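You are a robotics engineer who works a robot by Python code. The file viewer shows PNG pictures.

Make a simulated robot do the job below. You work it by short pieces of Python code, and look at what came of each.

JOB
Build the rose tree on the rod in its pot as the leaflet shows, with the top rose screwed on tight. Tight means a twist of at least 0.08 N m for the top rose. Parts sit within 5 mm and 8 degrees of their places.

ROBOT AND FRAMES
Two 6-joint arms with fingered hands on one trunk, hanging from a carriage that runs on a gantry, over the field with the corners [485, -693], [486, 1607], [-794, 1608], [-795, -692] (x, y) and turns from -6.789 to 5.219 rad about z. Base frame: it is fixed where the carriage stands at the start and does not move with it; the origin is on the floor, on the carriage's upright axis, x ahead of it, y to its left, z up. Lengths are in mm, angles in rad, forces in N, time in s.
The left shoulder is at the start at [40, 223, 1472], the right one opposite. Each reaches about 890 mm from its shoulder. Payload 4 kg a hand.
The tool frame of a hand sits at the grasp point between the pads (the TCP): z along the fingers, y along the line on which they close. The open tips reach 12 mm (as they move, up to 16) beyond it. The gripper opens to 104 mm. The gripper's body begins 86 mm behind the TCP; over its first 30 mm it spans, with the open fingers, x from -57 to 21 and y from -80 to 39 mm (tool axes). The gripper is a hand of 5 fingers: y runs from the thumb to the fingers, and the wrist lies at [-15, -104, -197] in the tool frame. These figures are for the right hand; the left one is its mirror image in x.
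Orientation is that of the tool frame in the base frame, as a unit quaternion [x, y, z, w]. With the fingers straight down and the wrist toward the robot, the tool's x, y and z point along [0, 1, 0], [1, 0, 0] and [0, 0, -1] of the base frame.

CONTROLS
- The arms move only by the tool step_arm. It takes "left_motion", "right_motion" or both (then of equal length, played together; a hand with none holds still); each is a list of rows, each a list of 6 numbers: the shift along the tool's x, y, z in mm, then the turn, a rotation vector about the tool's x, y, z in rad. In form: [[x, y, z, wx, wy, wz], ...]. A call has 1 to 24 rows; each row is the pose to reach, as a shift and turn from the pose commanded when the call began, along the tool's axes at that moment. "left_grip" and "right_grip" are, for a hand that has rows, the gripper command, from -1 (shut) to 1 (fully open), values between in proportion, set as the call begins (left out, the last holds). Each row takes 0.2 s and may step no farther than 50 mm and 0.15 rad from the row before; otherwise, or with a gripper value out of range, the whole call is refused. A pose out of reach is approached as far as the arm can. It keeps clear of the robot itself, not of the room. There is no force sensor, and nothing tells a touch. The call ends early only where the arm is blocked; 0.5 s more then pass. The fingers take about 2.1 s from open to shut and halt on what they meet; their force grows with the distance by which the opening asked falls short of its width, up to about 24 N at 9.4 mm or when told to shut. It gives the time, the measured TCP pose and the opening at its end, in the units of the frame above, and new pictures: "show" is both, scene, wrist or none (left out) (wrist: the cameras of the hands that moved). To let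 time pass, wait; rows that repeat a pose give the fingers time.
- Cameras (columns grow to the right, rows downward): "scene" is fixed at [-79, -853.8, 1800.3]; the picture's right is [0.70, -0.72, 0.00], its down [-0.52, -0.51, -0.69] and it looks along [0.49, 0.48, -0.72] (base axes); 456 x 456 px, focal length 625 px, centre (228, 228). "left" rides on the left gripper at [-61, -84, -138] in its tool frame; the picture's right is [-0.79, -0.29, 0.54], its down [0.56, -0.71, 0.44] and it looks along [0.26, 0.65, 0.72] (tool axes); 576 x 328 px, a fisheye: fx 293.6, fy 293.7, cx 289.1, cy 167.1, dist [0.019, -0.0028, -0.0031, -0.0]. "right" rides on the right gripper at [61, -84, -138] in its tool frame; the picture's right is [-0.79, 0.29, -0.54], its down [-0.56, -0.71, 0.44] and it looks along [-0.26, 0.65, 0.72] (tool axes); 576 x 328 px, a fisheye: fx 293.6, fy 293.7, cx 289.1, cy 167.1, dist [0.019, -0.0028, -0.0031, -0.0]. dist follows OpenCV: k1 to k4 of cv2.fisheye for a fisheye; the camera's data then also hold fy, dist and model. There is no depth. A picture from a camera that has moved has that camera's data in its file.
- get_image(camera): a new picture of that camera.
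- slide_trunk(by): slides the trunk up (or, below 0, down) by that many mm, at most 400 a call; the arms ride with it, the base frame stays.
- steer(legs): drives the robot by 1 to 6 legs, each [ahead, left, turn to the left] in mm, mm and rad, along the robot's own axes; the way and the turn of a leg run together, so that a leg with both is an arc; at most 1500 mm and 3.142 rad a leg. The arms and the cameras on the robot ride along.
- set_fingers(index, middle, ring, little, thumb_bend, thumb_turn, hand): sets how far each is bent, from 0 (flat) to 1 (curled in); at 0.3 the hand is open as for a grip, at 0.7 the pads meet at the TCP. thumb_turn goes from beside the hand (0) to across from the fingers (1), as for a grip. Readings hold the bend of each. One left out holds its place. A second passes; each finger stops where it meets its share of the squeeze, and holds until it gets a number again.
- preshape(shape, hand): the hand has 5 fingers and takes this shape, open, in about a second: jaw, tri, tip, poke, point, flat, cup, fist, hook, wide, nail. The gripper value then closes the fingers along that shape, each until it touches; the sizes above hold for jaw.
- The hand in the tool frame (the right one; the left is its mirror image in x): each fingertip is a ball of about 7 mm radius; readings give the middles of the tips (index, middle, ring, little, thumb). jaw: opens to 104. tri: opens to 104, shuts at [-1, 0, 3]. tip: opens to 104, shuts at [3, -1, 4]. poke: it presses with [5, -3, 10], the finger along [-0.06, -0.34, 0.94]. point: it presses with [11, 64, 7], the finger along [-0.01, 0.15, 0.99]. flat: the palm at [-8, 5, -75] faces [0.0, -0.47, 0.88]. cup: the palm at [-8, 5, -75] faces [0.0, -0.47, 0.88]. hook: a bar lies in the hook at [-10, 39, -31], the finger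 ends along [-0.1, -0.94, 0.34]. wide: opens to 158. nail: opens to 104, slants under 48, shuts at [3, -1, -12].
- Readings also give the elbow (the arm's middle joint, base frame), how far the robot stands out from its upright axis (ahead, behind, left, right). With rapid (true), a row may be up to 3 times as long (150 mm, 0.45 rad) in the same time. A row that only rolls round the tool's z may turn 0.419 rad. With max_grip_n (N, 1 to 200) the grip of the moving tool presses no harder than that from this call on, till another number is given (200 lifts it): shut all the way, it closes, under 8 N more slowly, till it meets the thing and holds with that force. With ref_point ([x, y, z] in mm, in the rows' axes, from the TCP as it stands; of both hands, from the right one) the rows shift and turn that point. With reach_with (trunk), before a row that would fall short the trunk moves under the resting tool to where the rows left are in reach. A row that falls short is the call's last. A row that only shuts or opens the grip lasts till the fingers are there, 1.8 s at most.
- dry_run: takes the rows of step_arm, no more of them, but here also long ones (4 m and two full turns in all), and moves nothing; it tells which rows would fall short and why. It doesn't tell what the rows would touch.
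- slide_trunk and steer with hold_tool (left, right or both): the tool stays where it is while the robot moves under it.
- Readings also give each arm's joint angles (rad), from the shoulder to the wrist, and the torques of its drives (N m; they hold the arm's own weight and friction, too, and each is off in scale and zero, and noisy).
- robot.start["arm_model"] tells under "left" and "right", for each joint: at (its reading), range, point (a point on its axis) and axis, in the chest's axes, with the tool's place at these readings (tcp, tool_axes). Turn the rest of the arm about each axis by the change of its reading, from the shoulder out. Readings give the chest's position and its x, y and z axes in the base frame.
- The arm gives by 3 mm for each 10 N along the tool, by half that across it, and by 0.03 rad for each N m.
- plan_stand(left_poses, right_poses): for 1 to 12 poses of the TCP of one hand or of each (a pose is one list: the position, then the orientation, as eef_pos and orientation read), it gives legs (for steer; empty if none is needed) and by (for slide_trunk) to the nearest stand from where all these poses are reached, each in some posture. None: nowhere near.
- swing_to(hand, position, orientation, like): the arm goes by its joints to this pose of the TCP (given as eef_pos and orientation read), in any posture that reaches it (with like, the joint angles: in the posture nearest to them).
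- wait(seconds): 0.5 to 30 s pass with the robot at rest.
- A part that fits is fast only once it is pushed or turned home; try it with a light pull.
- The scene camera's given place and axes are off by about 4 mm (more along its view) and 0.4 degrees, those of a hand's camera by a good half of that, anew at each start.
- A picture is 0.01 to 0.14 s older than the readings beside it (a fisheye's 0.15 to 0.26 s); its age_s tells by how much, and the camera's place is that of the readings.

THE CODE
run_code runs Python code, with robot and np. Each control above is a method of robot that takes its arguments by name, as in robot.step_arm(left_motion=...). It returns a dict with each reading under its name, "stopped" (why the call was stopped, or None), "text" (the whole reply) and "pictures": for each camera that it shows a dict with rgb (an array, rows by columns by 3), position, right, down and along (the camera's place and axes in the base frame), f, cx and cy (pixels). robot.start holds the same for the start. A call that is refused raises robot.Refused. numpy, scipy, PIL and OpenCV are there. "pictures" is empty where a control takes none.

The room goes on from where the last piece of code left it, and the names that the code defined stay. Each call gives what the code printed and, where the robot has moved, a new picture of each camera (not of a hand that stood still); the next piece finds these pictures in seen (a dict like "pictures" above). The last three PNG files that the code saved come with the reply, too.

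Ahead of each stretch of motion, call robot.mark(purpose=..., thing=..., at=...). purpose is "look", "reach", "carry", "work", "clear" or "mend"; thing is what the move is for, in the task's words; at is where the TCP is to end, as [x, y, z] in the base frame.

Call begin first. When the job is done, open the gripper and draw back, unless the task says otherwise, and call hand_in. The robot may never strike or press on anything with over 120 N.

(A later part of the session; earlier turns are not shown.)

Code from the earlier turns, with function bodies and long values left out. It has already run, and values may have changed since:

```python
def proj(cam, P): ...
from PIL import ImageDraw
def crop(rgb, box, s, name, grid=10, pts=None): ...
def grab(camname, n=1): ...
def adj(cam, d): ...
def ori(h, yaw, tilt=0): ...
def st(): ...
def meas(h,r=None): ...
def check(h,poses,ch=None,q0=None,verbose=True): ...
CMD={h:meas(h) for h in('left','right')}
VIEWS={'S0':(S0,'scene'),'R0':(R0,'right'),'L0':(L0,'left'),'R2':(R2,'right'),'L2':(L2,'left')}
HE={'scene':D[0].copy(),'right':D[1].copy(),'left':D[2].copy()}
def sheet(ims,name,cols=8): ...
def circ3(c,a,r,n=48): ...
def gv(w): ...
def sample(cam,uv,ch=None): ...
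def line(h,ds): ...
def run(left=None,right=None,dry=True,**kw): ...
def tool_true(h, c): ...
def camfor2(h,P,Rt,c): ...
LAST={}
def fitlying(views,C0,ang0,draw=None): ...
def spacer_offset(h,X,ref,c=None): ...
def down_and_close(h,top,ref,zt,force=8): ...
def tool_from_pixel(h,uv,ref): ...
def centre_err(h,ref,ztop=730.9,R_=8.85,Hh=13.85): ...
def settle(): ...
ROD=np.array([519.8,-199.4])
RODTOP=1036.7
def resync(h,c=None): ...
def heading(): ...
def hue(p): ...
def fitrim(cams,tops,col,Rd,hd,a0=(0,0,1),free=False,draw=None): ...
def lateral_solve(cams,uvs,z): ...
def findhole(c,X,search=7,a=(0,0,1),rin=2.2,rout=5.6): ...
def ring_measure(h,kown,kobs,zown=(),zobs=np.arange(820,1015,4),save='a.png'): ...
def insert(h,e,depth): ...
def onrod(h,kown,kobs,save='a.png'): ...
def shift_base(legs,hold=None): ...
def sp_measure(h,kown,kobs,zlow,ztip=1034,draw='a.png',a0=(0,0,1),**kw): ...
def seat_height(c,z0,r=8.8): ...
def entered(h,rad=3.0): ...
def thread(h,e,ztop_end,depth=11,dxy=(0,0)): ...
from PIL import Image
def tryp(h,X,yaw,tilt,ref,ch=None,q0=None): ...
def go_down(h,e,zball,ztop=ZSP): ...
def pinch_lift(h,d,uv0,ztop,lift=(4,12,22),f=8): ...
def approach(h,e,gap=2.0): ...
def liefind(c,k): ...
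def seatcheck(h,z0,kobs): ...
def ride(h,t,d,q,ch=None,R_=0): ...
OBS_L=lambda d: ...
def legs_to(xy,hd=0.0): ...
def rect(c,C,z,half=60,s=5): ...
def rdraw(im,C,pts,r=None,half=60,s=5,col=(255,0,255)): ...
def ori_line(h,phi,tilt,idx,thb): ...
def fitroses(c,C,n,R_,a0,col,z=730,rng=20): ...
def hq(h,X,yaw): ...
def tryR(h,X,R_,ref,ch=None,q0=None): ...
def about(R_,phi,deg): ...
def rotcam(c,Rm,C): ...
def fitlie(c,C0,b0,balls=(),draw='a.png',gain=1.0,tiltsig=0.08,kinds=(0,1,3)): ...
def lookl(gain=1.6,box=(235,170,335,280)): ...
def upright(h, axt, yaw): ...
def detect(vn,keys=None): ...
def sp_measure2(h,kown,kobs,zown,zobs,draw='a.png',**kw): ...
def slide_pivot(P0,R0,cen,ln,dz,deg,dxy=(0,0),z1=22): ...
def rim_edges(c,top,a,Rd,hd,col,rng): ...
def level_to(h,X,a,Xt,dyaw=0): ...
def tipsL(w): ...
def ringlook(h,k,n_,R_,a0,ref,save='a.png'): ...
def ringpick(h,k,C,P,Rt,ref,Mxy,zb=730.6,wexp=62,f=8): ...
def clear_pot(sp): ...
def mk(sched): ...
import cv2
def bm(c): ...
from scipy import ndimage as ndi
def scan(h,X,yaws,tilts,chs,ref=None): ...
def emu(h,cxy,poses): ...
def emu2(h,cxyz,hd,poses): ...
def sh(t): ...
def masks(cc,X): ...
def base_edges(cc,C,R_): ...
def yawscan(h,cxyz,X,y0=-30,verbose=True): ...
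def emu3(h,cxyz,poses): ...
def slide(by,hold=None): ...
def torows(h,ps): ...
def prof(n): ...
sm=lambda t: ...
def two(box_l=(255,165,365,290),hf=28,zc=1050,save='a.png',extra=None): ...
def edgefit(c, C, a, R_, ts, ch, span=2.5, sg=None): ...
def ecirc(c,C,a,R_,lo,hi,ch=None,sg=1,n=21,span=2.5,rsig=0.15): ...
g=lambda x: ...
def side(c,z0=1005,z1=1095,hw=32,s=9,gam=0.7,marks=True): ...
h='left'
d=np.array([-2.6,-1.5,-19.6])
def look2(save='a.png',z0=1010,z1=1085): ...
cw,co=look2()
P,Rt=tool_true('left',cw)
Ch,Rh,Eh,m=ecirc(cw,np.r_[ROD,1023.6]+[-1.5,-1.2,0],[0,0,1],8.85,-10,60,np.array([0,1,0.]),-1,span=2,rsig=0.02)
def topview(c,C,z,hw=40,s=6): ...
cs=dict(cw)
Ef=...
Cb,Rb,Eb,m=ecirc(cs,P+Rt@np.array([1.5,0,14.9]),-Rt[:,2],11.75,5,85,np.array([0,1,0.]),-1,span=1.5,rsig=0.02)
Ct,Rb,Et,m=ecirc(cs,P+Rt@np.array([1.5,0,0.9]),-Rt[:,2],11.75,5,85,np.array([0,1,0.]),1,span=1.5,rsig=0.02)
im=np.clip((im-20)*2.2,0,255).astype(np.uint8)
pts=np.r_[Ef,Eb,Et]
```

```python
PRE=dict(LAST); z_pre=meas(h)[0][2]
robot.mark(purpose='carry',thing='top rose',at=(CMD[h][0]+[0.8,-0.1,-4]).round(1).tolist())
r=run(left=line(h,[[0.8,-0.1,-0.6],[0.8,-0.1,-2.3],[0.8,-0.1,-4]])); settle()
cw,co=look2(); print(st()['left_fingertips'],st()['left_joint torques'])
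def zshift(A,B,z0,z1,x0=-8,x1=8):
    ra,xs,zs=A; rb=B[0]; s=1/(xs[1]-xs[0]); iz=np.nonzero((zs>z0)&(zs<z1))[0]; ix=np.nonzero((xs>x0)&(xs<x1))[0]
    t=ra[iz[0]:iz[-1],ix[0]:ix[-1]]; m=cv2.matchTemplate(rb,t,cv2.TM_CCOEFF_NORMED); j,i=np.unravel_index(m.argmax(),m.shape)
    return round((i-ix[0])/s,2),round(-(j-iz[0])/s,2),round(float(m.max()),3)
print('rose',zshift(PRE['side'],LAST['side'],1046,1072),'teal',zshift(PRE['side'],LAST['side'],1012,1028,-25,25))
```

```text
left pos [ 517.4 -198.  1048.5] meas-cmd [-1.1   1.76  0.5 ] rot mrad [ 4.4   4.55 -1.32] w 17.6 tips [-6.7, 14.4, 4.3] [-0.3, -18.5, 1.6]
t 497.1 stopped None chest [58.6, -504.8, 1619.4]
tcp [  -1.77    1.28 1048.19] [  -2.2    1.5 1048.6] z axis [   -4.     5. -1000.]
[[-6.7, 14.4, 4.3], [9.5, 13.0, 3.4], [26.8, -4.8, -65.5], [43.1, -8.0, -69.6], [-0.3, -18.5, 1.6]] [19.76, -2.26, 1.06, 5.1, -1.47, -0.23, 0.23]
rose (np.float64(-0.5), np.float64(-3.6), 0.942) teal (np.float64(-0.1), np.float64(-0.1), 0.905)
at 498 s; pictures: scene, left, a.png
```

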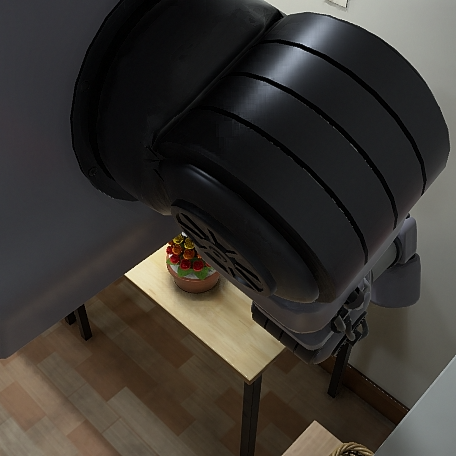

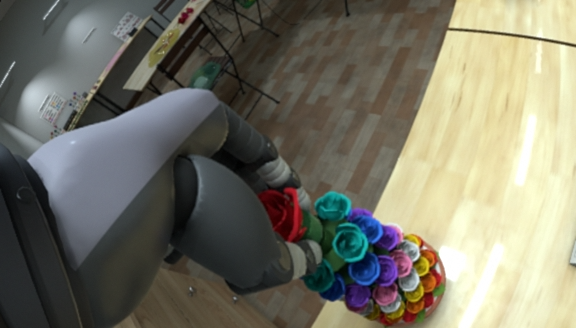

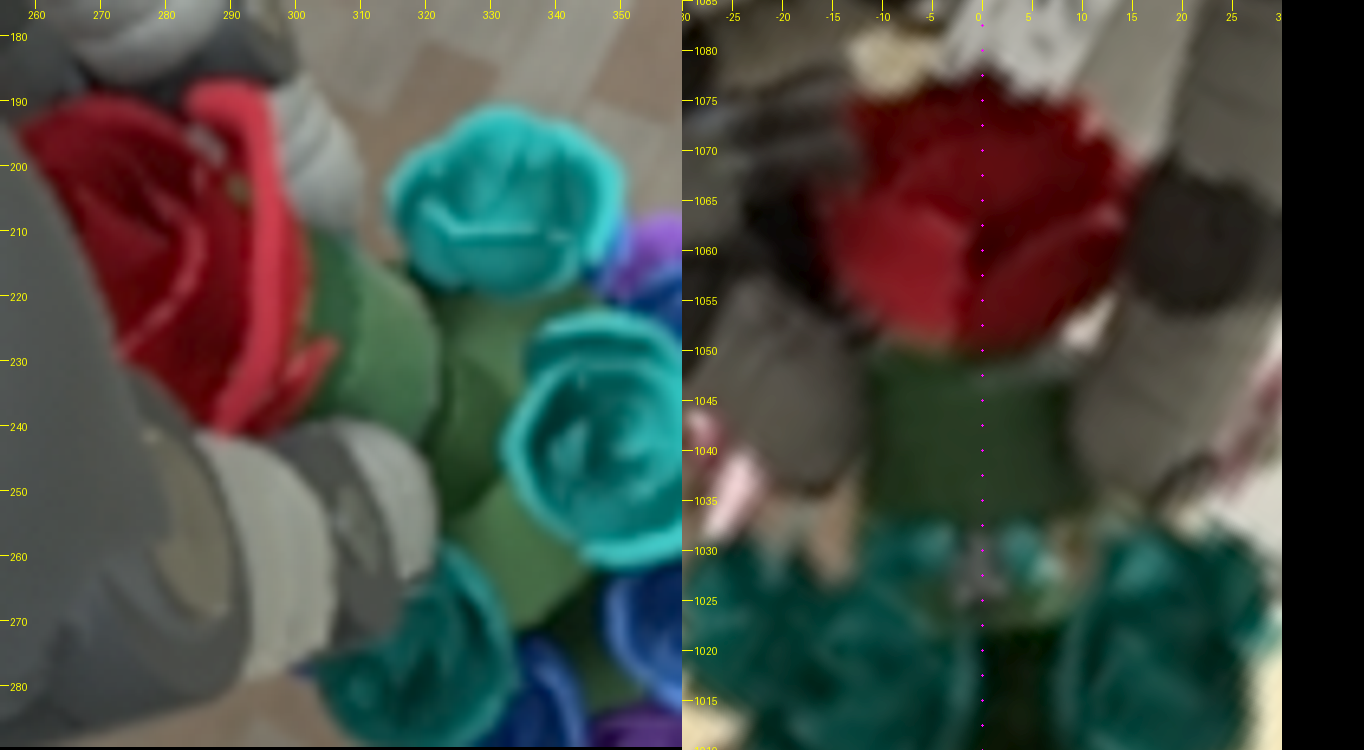

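```python
PRE=dict(LAST)
r=run(left=line(h,[[0.2,-0.1,-1.3],[0.3,-0.1,-2.5]])); settle()
cw,co=look2(); print(st()['left_fingertips'],st()['left_joint torques'])
print('rose',zshift(PRE['side'],LAST['side'],1044,1070),'teal',zshift(PRE['side'],LAST['side'],1012,1027,-25,25),'thumb',zshift(PRE['side'],LAST['side'],1040,1072,13,28),'fingers',zshift(PRE['side'],LAST['side'],1038,1072,-28,-17))
def own_shift(A,B,box):
    f=lambda c:cv2.resize(c['rgb'],None,fx=5,fy=5,interpolation=cv2.INTER_CUBIC)
    a,b=f(A),f(B); x0,y0,x1,y1=[5*v for v in box]; m=cv2.matchTemplate(b[y0-40:y1+40,x0-40:x1+40],a[y0:y1,x0:x1],cv2.TM_CCOEFF_NORMED); j,i=np.unravel_index(m.argmax(),m.shape)
    return (i-40)/5,(j-40)/5,round(float(m.max()),3)
print('own rose',own_shift(PRE['cw'],cw,(272,192,308,238)),'own teal',own_shift(PRE['cw'],cw,(325,195,350,255)))
```

```text
left pos [ 518.2 -197.  1046.7] meas-cmd [-0.6   2.86  1.2 ] rot mrad [ 4.4   4.55 -1.32] w 17.6 tips [-6.7, 14.4, 4.3] [-0.3, -18.5, 1.6]
t 498.3 stopped None chest [58.5, -504.7, 1619.5]
tcp [  -0.52    2.23 1046.55] [  -1.6    2.5 1046.5] z axis [   -3.     7. -1000.]
[[-6.7, 14.4, 4.3], [9.5, 13.0, 3.4], [26.8, -4.8, -65.5], [43.1, -8.0, -69.6], [-0.3, -18.5, 1.6]] [20.68, -2.38, 1.06, 5.18, -1.44, 0.02, 0.27]
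rose (np.float64(0.9), np.float64(-1.8), 0.96) teal (np.float64(0.2), np.float64(0.2), 0.908) thumb (np.float64(0.5), np.float64(-1.9), 0.973) fingers (np.float64(0.1), np.float64(-1.3), 0.924)
own rose (np.float64(0.8), np.float64(-0.2), 0.981) own teal (np.float64(-2.8), np.float64(-0.6), 0.976)
at 499 s; pictures: scene, a.png
```

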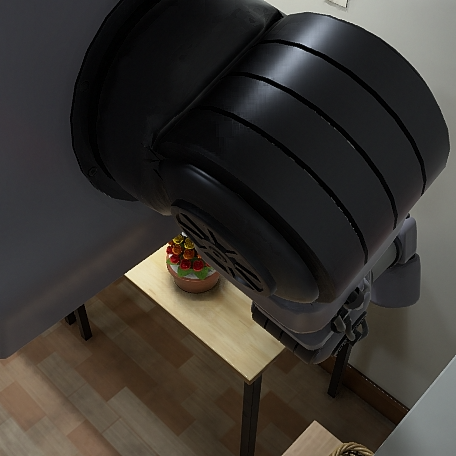

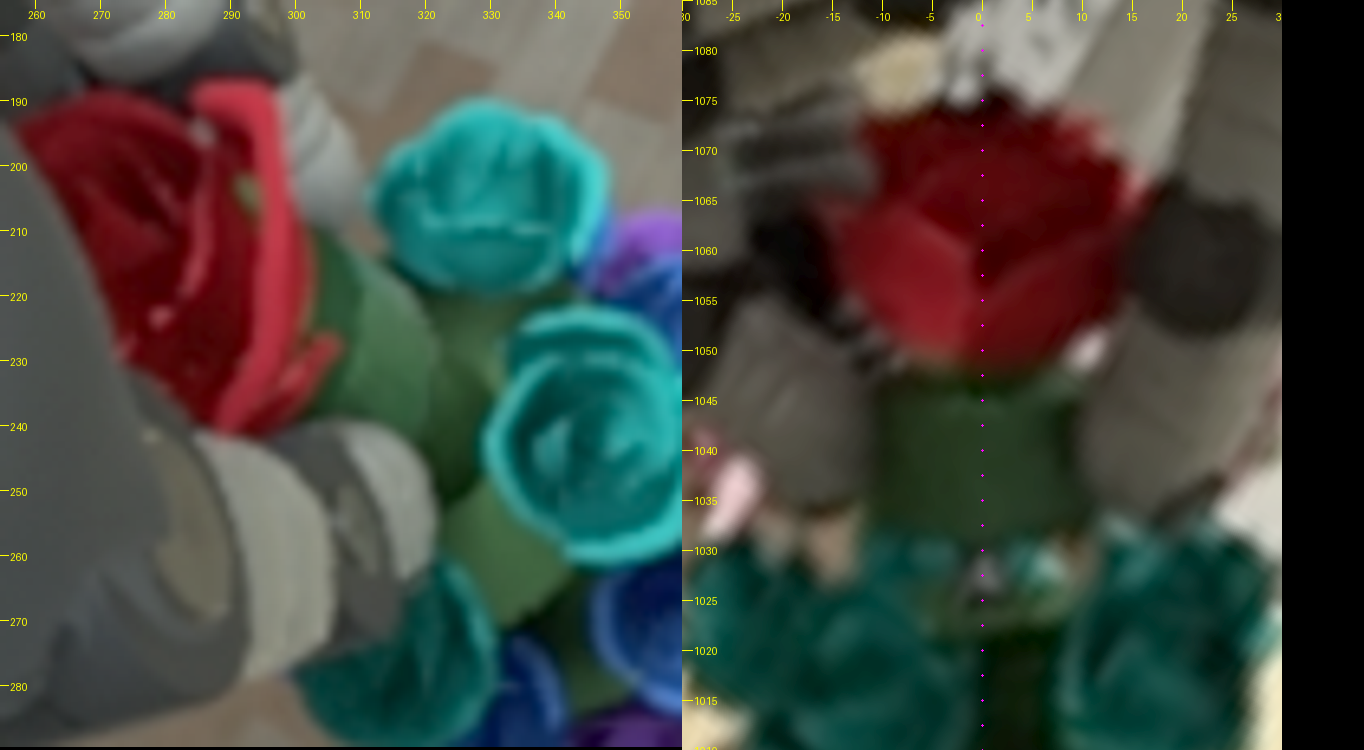

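```python
PRE=dict(LAST)
r=run(left=line(h,[[0,-0.3,0.5],[-0.2,-0.6,3]]),left_grip=gv(33)); settle()
cw,co=look2(); print(st()['left_fingertips'])
print('rose',zshift(PRE['side'],LAST['side'],1042,1068),'teal',zshift(PRE['side'],LAST['side'],1012,1025,-25,25))
```

```text
left pos [ 517.2 -199.8 1047.9] meas-cmd [-1.4   0.66 -0.6 ] rot mrad [ 4.4   4.55 -1.32] w 35.0 tips [-7.6, 23.5, 3.8] [0.5, -25.1, 2.0]
t 500.6 stopped None chest [58.6, -504.8, 1619.5]
tcp [  -1.21   -1.28 1048.07] [  -2.1   -0.4 1048. ] z axis [   -6.     6. -1000.]
[[-7.6, 23.5, 3.8], [10.0, 24.3, 4.2], [26.0, -6.5, -56.0], [41.8, -8.9, -61.9], [0.5, -25.1, 2.0]]
rose (np.float64(-2.2), np.float64(-3.3), 0.902) teal (np.float64(-0.1), np.float64(-0.2), 0.856)
at 501 s; pictures: scene, left, a.png
```

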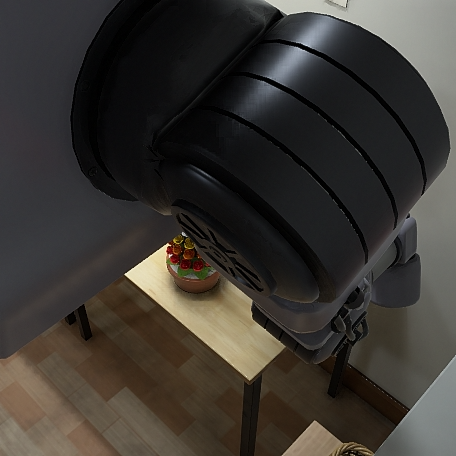

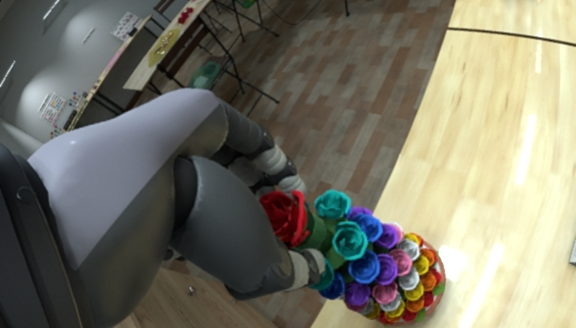

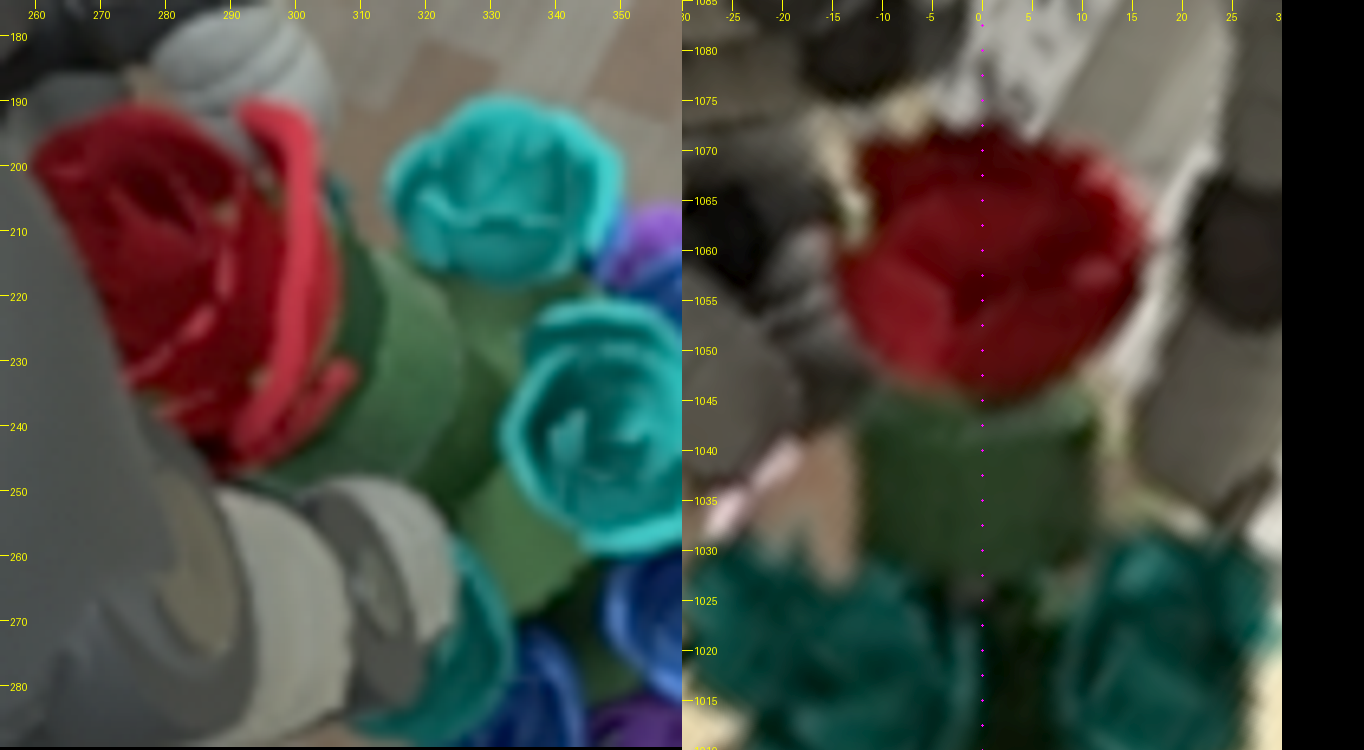

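```python
P,Rt=tool_true('left',cw); cs=dict(cw); cs['rgb']=ndi.gaussian_filter(cw['rgb'].astype('f4'),(0.5,0.5,0))
for zb in (1028.5,1029.5):
    Cb,Rb,Eb,m=ecirc(cs,np.r_[ROD,zb],[0,0,1],11.75,-30,80,np.array([0,1,0.]),-1,span=2.5,rsig=0.02); print('bottom',Cb[:2]-ROD,Rt.T@(Cb-P),m)
    Ct,Rb,Et,m=ecirc(cs,np.r_[ROD,zb+14],[0,0,1],11.75,-20,85,np.array([0,1,0.]),1,span=2.5,rsig=0.02); print('top',Ct[:2]-ROD,Rt.T@(Ct-P),m)
im=np.clip((cw['rgb'].astype(float)-20)*2.0,0,255).astype(np.uint8)
crop(im,(285,200,350,270),10,'a.png',10,proj(cw,np.r_[Eb,Et,circ3(np.r_[Cb[:2],1010.5],[0,0,1],8.85,30)])-.5)
```

```text
bottom [-2.27 -1.19] [ 0.57  0.76 19.58] 0.1768310690234376
top [-2.48  4.28] [-3.82  4.19  5.61] 0.6617756528382062
bottom [-1.45 -1.48] [ 0.33 -0.07 18.57] 0.08292119967138234
top [-2.42 -1.09] [0.55 1.07 4.58] 0.07571814997026394
at 501 s; pictures: a.png
```

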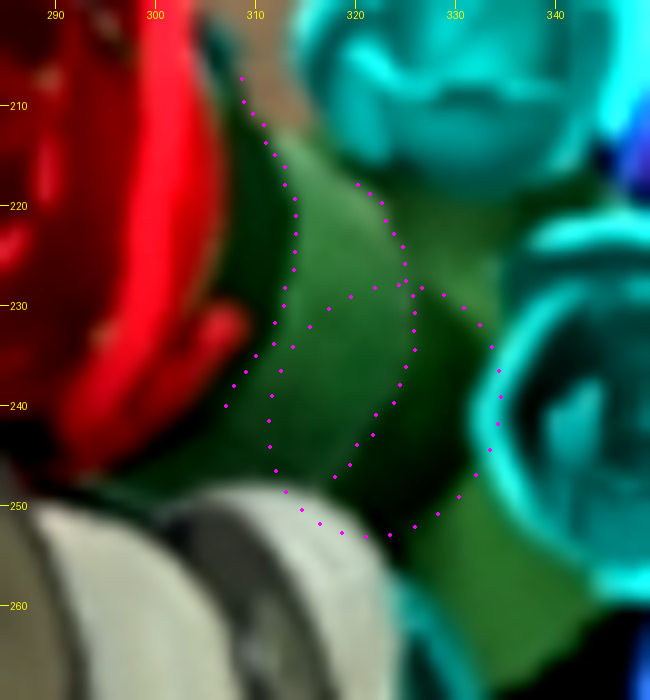

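```python
PRE=dict(LAST); REST=dict(LAST)
d=Rt@np.array([-1.0,0.8,0]); d[2]=1058.5-1048.0
robot.mark(purpose='reach',thing='top rose',at=(CMD[h][0]+d).round(1).tolist())
r=run(left=line(h,[d*[1,1,.5],d]),left_grip=gv(40))
r=run(left=line(h,[[0,0,0]]),left_grip=-1,max_grip_n=6); settle()
cw,co=look2(); print(st()['left_fingertips'])
print('rose',zshift(PRE['side'],LAST['side'],1028,1060),'teal',zshift(PRE['side'],LAST['side'],1012,1025,-25,25))
```

```text
left pos [ 519.4 -196.9 1060.9] meas-cmd [0.88 2.28 1.9 ] rot mrad [ 5.32  2.77 -1.32] w 40.8 tips [-7.3, 27.3, 3.5] [-0.7, -27.6, 3.2]
t 501.7 stopped None chest [58.7, -504.8, 1619.5]
left pos [ 518.8 -198.2 1060.1] meas-cmd [0.28 0.98 1.1 ] rot mrad [ 5.32  2.77 -1.32] w 29.3 tips [-6.8, 19.2, 3.9] [0.2, -24.6, 2.9]
t 503.0 stopped None chest [58.6, -504.8, 1619.5]
tcp [  -0.18    2.11 1057.72] [  -0.8    1.  1060. ] z axis [   -3.     7. -1000.]
[[-6.8, 19.2, 3.9], [9.5, 18.7, 4.2], [26.2, -7.4, -61.2], [42.0, -8.5, -65.9], [-0.2, -22.3, 2.1]]
rose (np.float64(0.2), np.float64(-0.1), 0.972) teal (np.float64(-0.1), np.float64(0.1), 0.895)
at 504 s; pictures: scene, left, a.png
```

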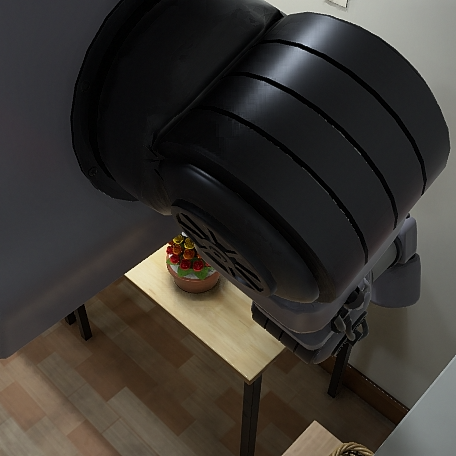

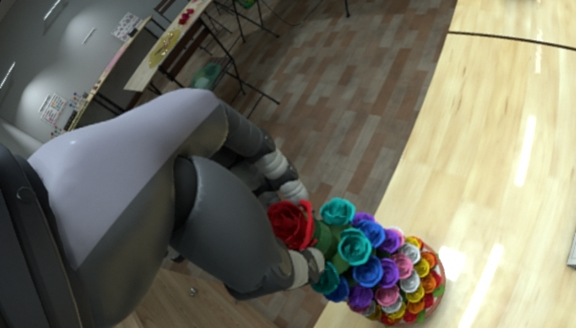

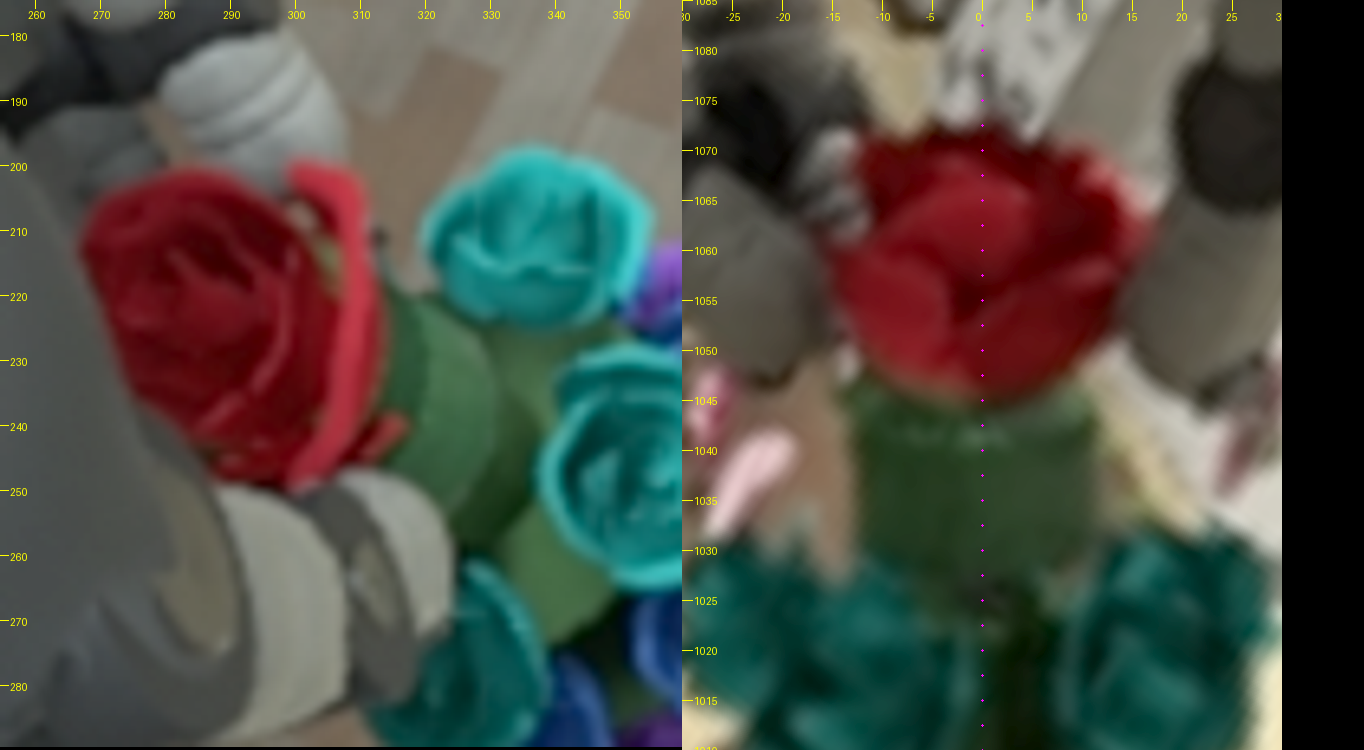

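```python
AX=np.array([1.3,-0.8,0]); YAW=145
AXP=CMD[h][0]+CMD[h][1]@AX; print(AXP-np.r_[ROD,0])
def roll(y0,y1,dz=0,dxy=(0,0),step=0.2,n=None):
    P0=CMD['left'][0]+CMD['left'][1]@AX
    if n is None:
        n=4
        while np.diff(np.r_[0,prof(n)]).max()*abs(np.radians(y1-y0))>step: n+=1
    return [(P0+np.r_[dxy,dz]*t-ori('left',y0+(y1-y0)*t,0)@AX,ori('left',y0+(y1-y0)*t,0)) for t in prof(n)]
def state(ref=None,z0=1005,z1=1080,save='a.png'):
    cw,co=look2(save,1010,1085); ref=ref or REST
    print('teal',zshift(ref['side'],LAST['side'],1012,1025,-25,25),'w',st()['left_gripper_width'],'tq',st()['left_joint torques'])
    return cw,co
robot.mark(purpose='work',thing='top rose',at=CMD[h][0].round(1).tolist())
ps=roll(145,40,dz=-1.2,dxy=(0,0.5)); print(len(ps))
r=run(left=ps,rapid=True); settle(); YAW=40
cw,co=state()
```

```text
[  -1.37   -1.31 1059.  ]
12
left pos [ 520.1 -200.2 1058.1] meas-cmd [0.22 0.49 0.3 ] rot mrad [7.13 1.09 0.86] w 25.1 tips [-7.0, 17.9, 3.1] [-0.2, -22.3, 2.1]
t 507.0 stopped None chest [58.6, -504.9, 1619.5]
tcp [   0.74    0.15 1058.19] [   0.3   -0.8 1058.1] z axis [    1.     8. -1000.]
teal (np.float64(-0.2), np.float64(0.4), 0.841) w 25.1 tq [11.34, -0.86, 0.95, 7.25, -2.31, 0.69, 0.2]
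at 508 s; pictures: scene, left, a.png
```

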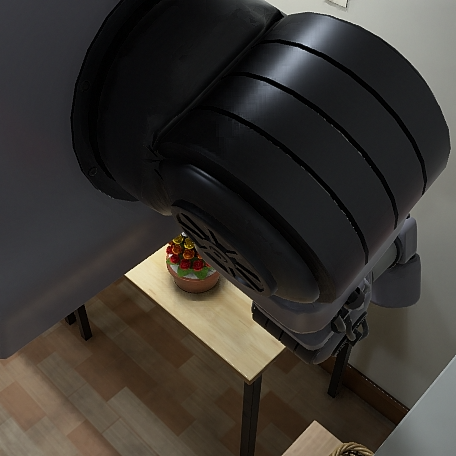

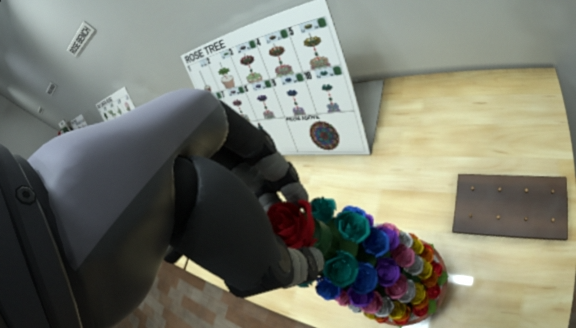

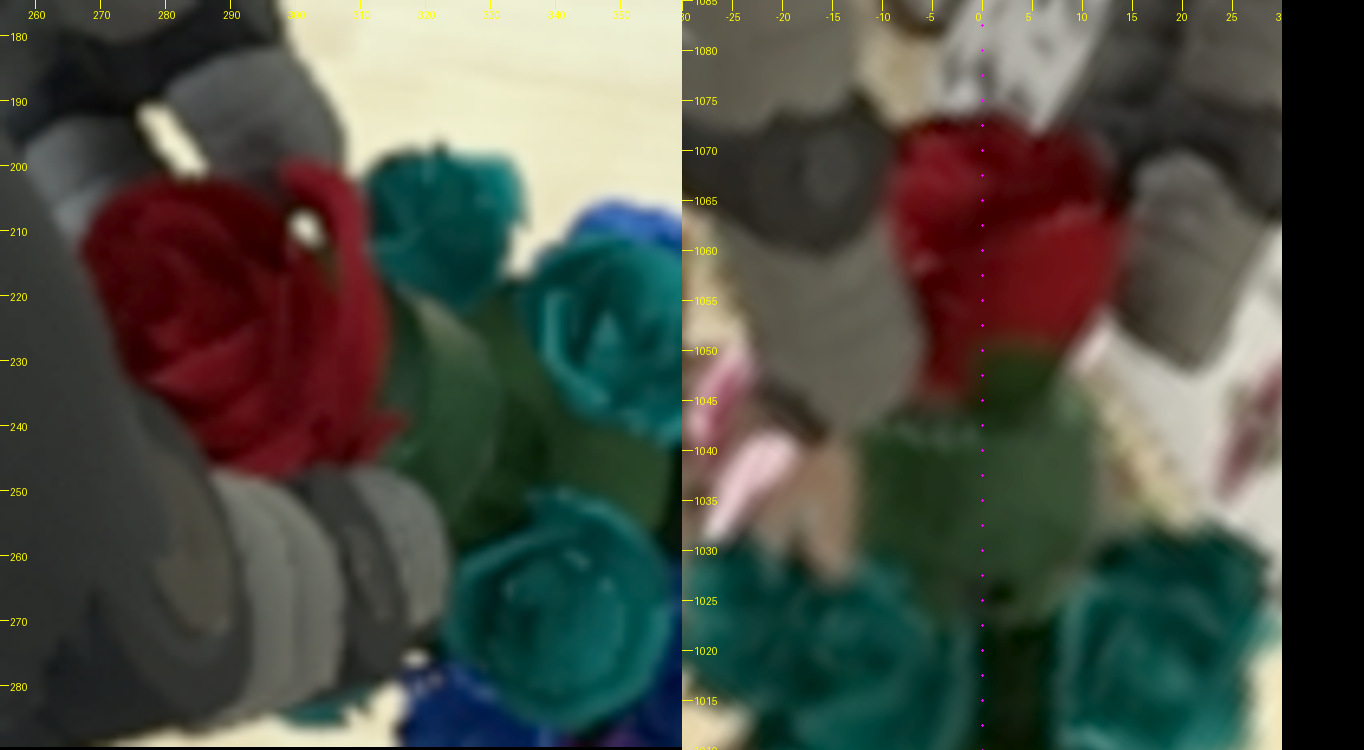

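```python
ps=roll(40,-165,dz=-0.7,dxy=(0.3,0.2)); print(len(ps)); check('left',ps)
r=run(left=ps,rapid=True); settle(); YAW=-165
cw,co=state()
print('base',zshift(REST['side'],LAST['side'],1036,1046,-14,14))
```

```text
20
left n 20 ikerr 0.0 margin 0.06 dq 0.24 {'rod': 16, 'stack': 13, 'table': 328, 'leaflet': 349, 'wall': 268} q [ 0.68  0.05  0.63  0.18 -1.94 -2.92]
left pos [ 517.6 -197.6 1058.1] meas-cmd [-0.02  1.36  1.  ] rot mrad [5.24 3.54 3.58] w 24.0 tips [-7.7, 19.2, 3.8] [0.0, -21.2, 2.8]
t 512.0 stopped None chest [58.5, -504.9, 1619.5]
tcp [  -2.09    1.49 1057.97] [  -2.2    1.8 1058.1] z axis [   -7.     6. -1000.]
teal (np.float64(-0.4), np.float64(0.0), 0.898) w 24.0 tq [24.75, -0.08, 1.06, 5.48, -1.23, -0.44, 0.29]
base (np.float64(-0.1), np.float64(-1.0), 0.879)
at 513 s; pictures: scene, left, a.png
```

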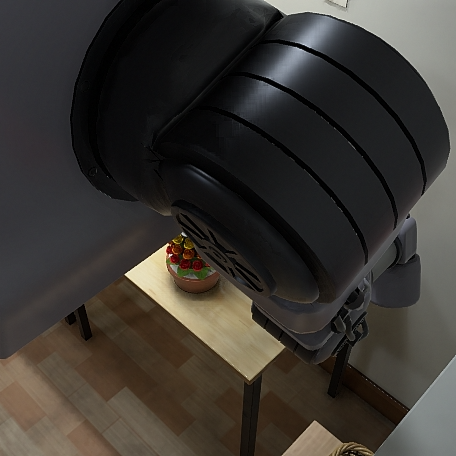

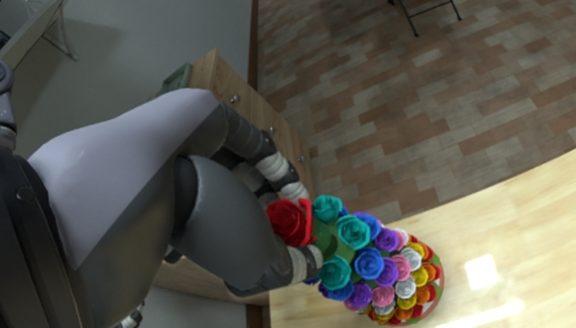

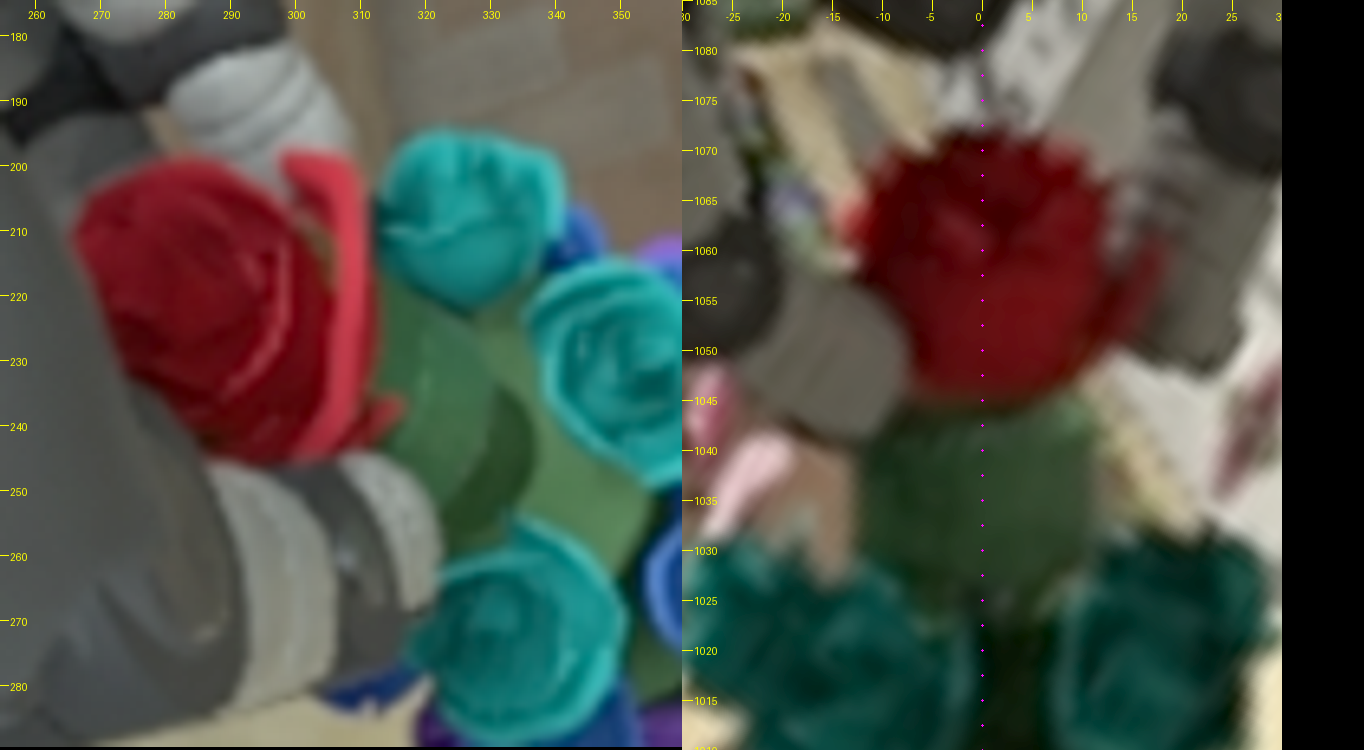

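```python
def back(dz=0,dxy=(0,0),y1=145):
    global YAW
    ps=[CMD['left']]+roll(YAW,y1,dz=dz,dxy=dxy,step=0.27)
    r=run(left=ps,left_grip=gv(43),rapid=True); YAW=y1
print(CMD[h][0]+CMD[h][1]@AX-np.r_[ROD,0])
back(dz=1.0,dxy=(-0.3,-0.7)); settle()
cw,co=state()
def edges_side(S):
    raw,xs,zs=S; f=raw.astype(float); R_=f[...,0]
    out={}
    for nm,(x0,x1,z0,z1,ch,sg) in dict(botL=(-10,-5,1022,1031,None,1),botC=(-2.5,2.5,1022,1031,1,1),top=(-7,7,1038,1046,1,1),head=(-4,6,1066,1078,1,1)).items():
        ix=(xs>x0)&(xs<x1); p=f[:,ix].mean(1); iz=np.nonzero((zs>z0)&(zs<z1))[0]
        v=p[:,ch] if ch is not None else p[:,0]-p[:,2]
        gq=-np.gradient(ndi.gaussian_filter1d(v,4))*sg; i=iz[gq[iz].argmax()]; out[nm]=round(float(zs[i]),2)
    return out
print(edges_side(REST['side']),edges_side(LAST['side']))
def sidepair(A,B,save='b.png'):
    ims=[]
    for S in(A,B):
        raw,xs,zs=S; im=Image.fromarray(np.clip((raw.astype(float)-10)*2.2,0,255).astype(np.uint8)); d=ImageDraw.Draw(im)
        for z in range(1020,1080,5): y=(zs[0]-z)*10; d.line([130,y,150,y],fill=(255,255,0)); d.line([450,y,470,y],fill=(255,255,0)); d.text((100,y-5),str(z),fill=(255,255,0))
        ims.append(im.crop((90,50,510,720)))
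    sheet(ims,save)
sidepair(REST['side'],LAST['side']); HIST=[dict(REST),dict(LAST)]
```

```text
[  -1.07   -0.61 1057.1 ]
left pos [ 518.4 -197.3 1060.4] meas-cmd [-0.12  1.88  2.3 ] rot mrad [ 8.1  -2.55  3.15] w 43.5 tips [-8.4, 28.6, 4.1] [0.9, -29.7, 2.3]
t 518.6 stopped None chest [58.6, -504.8, 1619.5]
tcp [  -0.36    3.25 1060.51] [  -0.9    2.4 1060.8] z axis [   -0.     7. -1000.]
teal (np.float64(-0.2), np.float64(-0.1), 0.888) w 43.5 tq [19.32, -1.74, 1.03, 5.15, -1.61, -0.34, 0.21]
{'botL': 1028.3, 'botC': 1025.7, 'top': 1040.8, 'head': 1072.4} {'botL': 1024.6, 'botC': 1026.3, 'top': 1039.0, 'head': 1072.2}
at 519 s; pictures: scene, left, a.png, b.png
```

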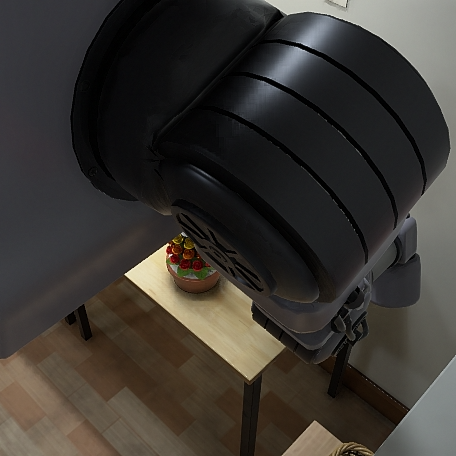

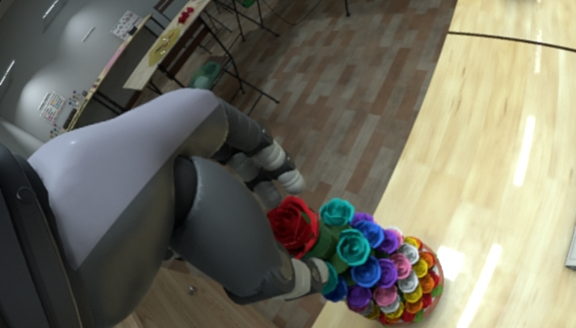

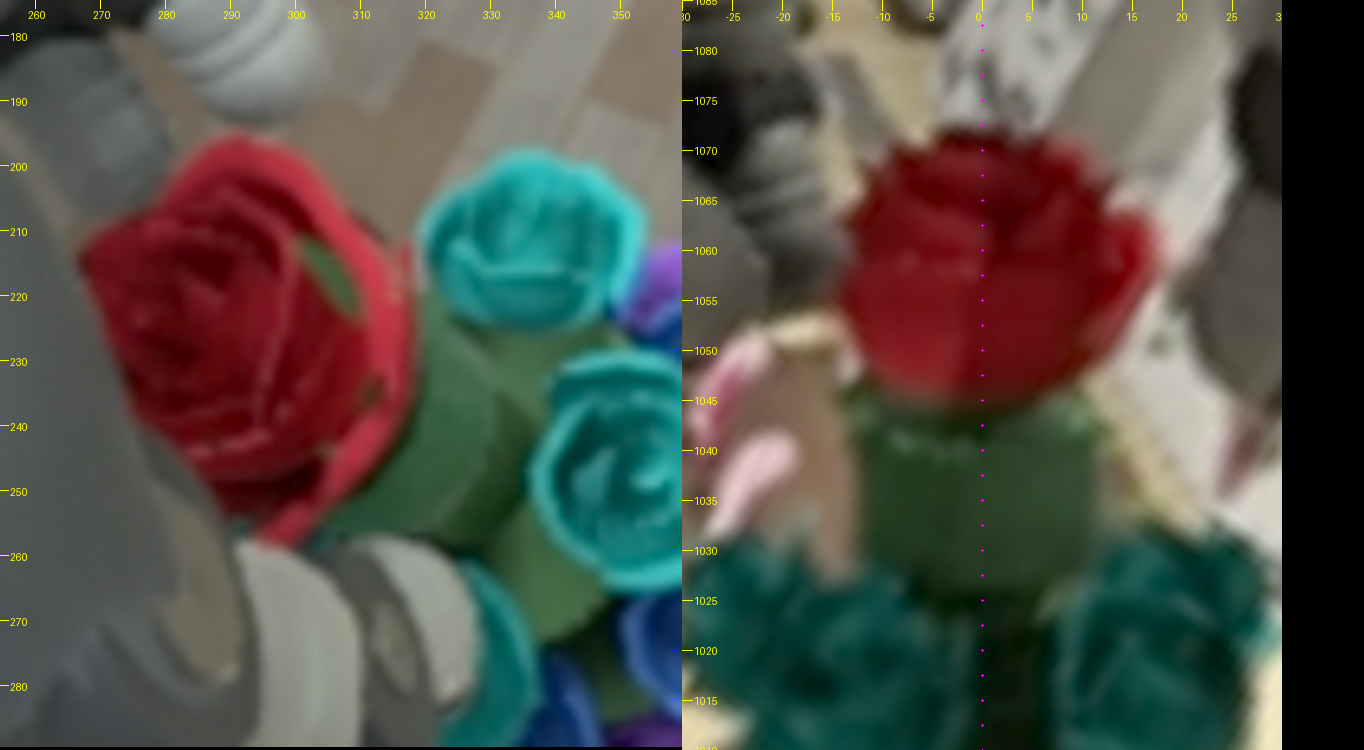

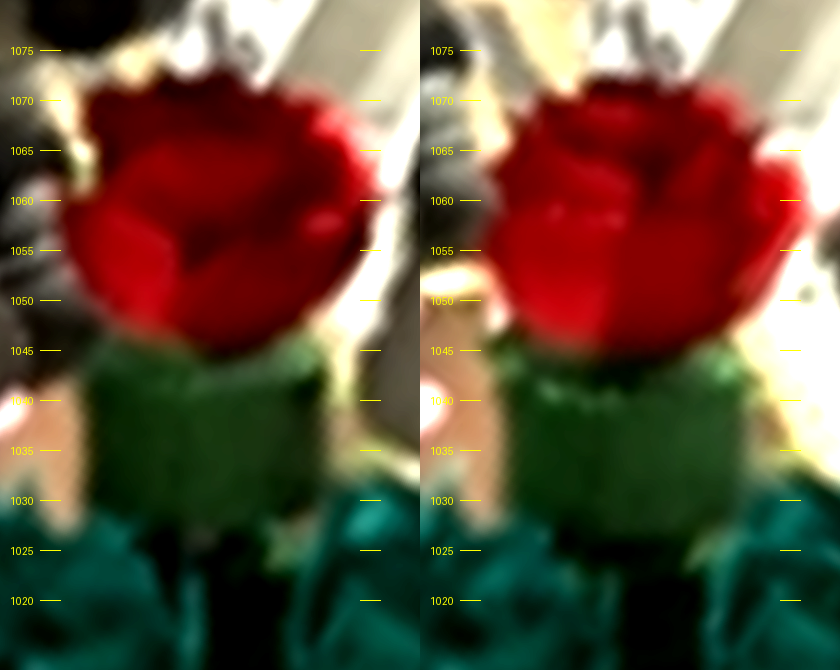

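```python
def rose_in_hand(A,B):
    # rotation of the rose about the tool axis between two left pictures (deg), from the head's outline and shading
    cA=camfor2('left',np.zeros(3),np.eye(3),A); cB=camfor2('left',np.zeros(3),np.eye(3),B); best=[]
    th=np.radians(np.arange(0,360,3)); 
    def feat(c,dth):
        out=[]
        for z,rs in ((-1,(13,15,17,19)),(-8,(5,8,11,14))):
            for r_ in rs:
                X=np.c_[AX[0]+r_*np.cos(th+dth),AX[1]+r_*np.sin(th+dth),np.full(len(th),z)]; p=sample(c,proj(c,X)[None])[0]; out.append(p[:,0]/(p.sum(1)+20))
        return np.concatenate(out)
    fa=feat(cA,0)
    for d_ in np.arange(-180,180,2): best.append((np.corrcoef(fa,feat(cB,np.radians(d_)))[0,1],d_))
    return max(best)
def stroke(f=6,dz=-1.1,y1=-165,dxy=(0.8,1.0)):
    global YAW
    r=run(left=line('left',[[0,0,0]]),left_grip=-1,max_grip_n=f); A=grab('left',2); w0=st()['left_gripper_width']
    r=run(left=roll(YAW,y1,dz=dz,dxy=dxy,step=0.22),rapid=True); YAW=y1
    B=grab('left',2); print('width',w0,st()['left_gripper_width'],'shift in hand',own_shift(A,B,(275,205,312,242)))
    return A,B
r=run(left=line(h,[[-0.4,-0.9,-1.5]]))
A,B=stroke()
back(dz=0,dxy=(-0.8,-1.0)); settle()
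cw,co=state(); HIST.append(dict(LAST)); print(edges_side(LAST['side'])); sidepair(HIST[-2]['side'],LAST['side'])
sheet([crop(g(x['rgb']),(255,175,360,290),5,None,10) for x in(A,B)],'c.png')
```

```text
left pos [ 519.1 -199.1 1057.8] meas-cmd [0.98 0.98 1.2 ] rot mrad [ 5.39 -1.7   0.46] w 43.5 tips [-8.4, 28.6, 4.1] [0.9, -29.7, 2.3]
t 520.3 stopped None chest [58.6, -504.8, 1619.5]
left pos [ 518.9 -198.9 1057.3] meas-cmd [0.78 1.18 0.7 ] rot mrad [4.47 0.07 3.15] w 24.6 tips [-6.6, 18.2, 3.8] [0.0, -21.9, 2.8]
t 522.4 stopped None chest [58.4, -504.8, 1619.4]
Traceback (most recent call last):
  File "code282", line 21, in <module>
    A,B=stroke()
        ~~~~~~^^
  File "code282", line 17, in stroke
    r=run(left=roll(YAW,y1,dz=dz,dxy=dxy,step=0.22),rapid=True); YAW=y1
  File "code31", line 6, in run
    d=robot.dry_run(**args)
Refused: the rows must be a list of 1 to 24 entries
at 522 s; pictures: scene, left
```

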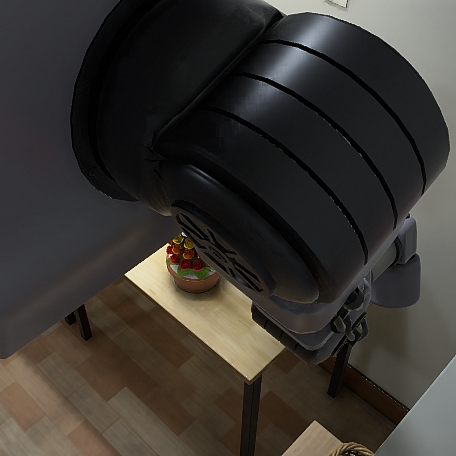

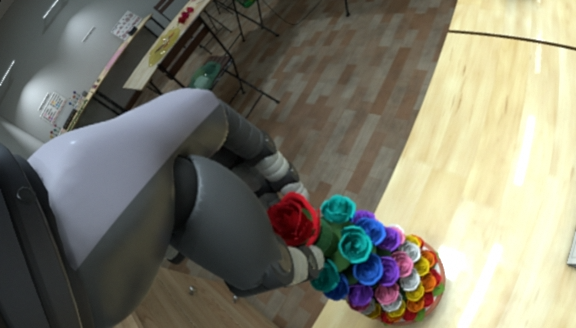

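```python
def stroke(f=6,dz=-1.1,y1=-165,dxy=(0.8,1.0),close=True):
    global YAW
    if close: r=run(left=line('left',[[0,0,0]]),left_grip=-1,max_grip_n=f)
    A=grab('left',2); w0=st()['left_gripper_width']
    r=run(left=roll(YAW,y1,dz=dz,dxy=dxy,n=24),rapid=True); YAW=y1
    B=grab('left',2); print('width',w0,st()['left_gripper_width'],'shift in hand',own_shift(A,B,(275,205,312,242)),'turn in hand',rose_in_hand(A,B))
    return A,B
A,B=stroke(close=False)
back(dz=0,dxy=(-0.8,-1.0)); settle()
cw,co=state(); HIST.append(dict(LAST)); print(edges_side(LAST['side'])); sidepair(HIST[-2]['side'],LAST['side'])
sheet([crop(g(x['rgb']),(255,175,360,290),5,None,10) for x in(A,B)],'c.png')
```

```text
left pos [ 517.6 -198.4 1056.7] meas-cmd [-0.12  1.16  1.2 ] rot mrad [ 2.8   0.37 -0.81] w 24.1 tips [-6.6, 18.2, 3.8] [0.0, -21.9, 2.8]
t 527.7 stopped None chest [58.4, -504.8, 1619.5]
width 24.6 24.1 shift in hand (np.float64(0.4), np.float64(0.6), 0.91) turn in hand (np.float64(0.9819993011503088), np.int64(0))
left pos [ 519.8 -199.8 1055.6] meas-cmd [1.68 0.28 0.1 ] rot mrad [ 6.32 -3.47  4.93] w 42.8 tips [-7.7, 29.4, 3.6] [-0.3, -28.8, 2.8]
t 534.4 stopped None chest [58.6, -504.8, 1619.5]
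tcp [  -0.73    0.62 1056.29] [   0.2   -0.3 1055.9] z axis [    3.     9. -1000.]
teal (np.float64(-0.4), np.float64(0.1), 0.843) w 42.8 tq [19.41, -2.02, 1.04, 5.01, -1.56, -0.34, 0.23]
{'botL': 1024.5, 'botC': 1025.5, 'top': 1038.3, 'head': 1071.7}
at 535 s; pictures: scene, left, a.png, b.png, c.png
```

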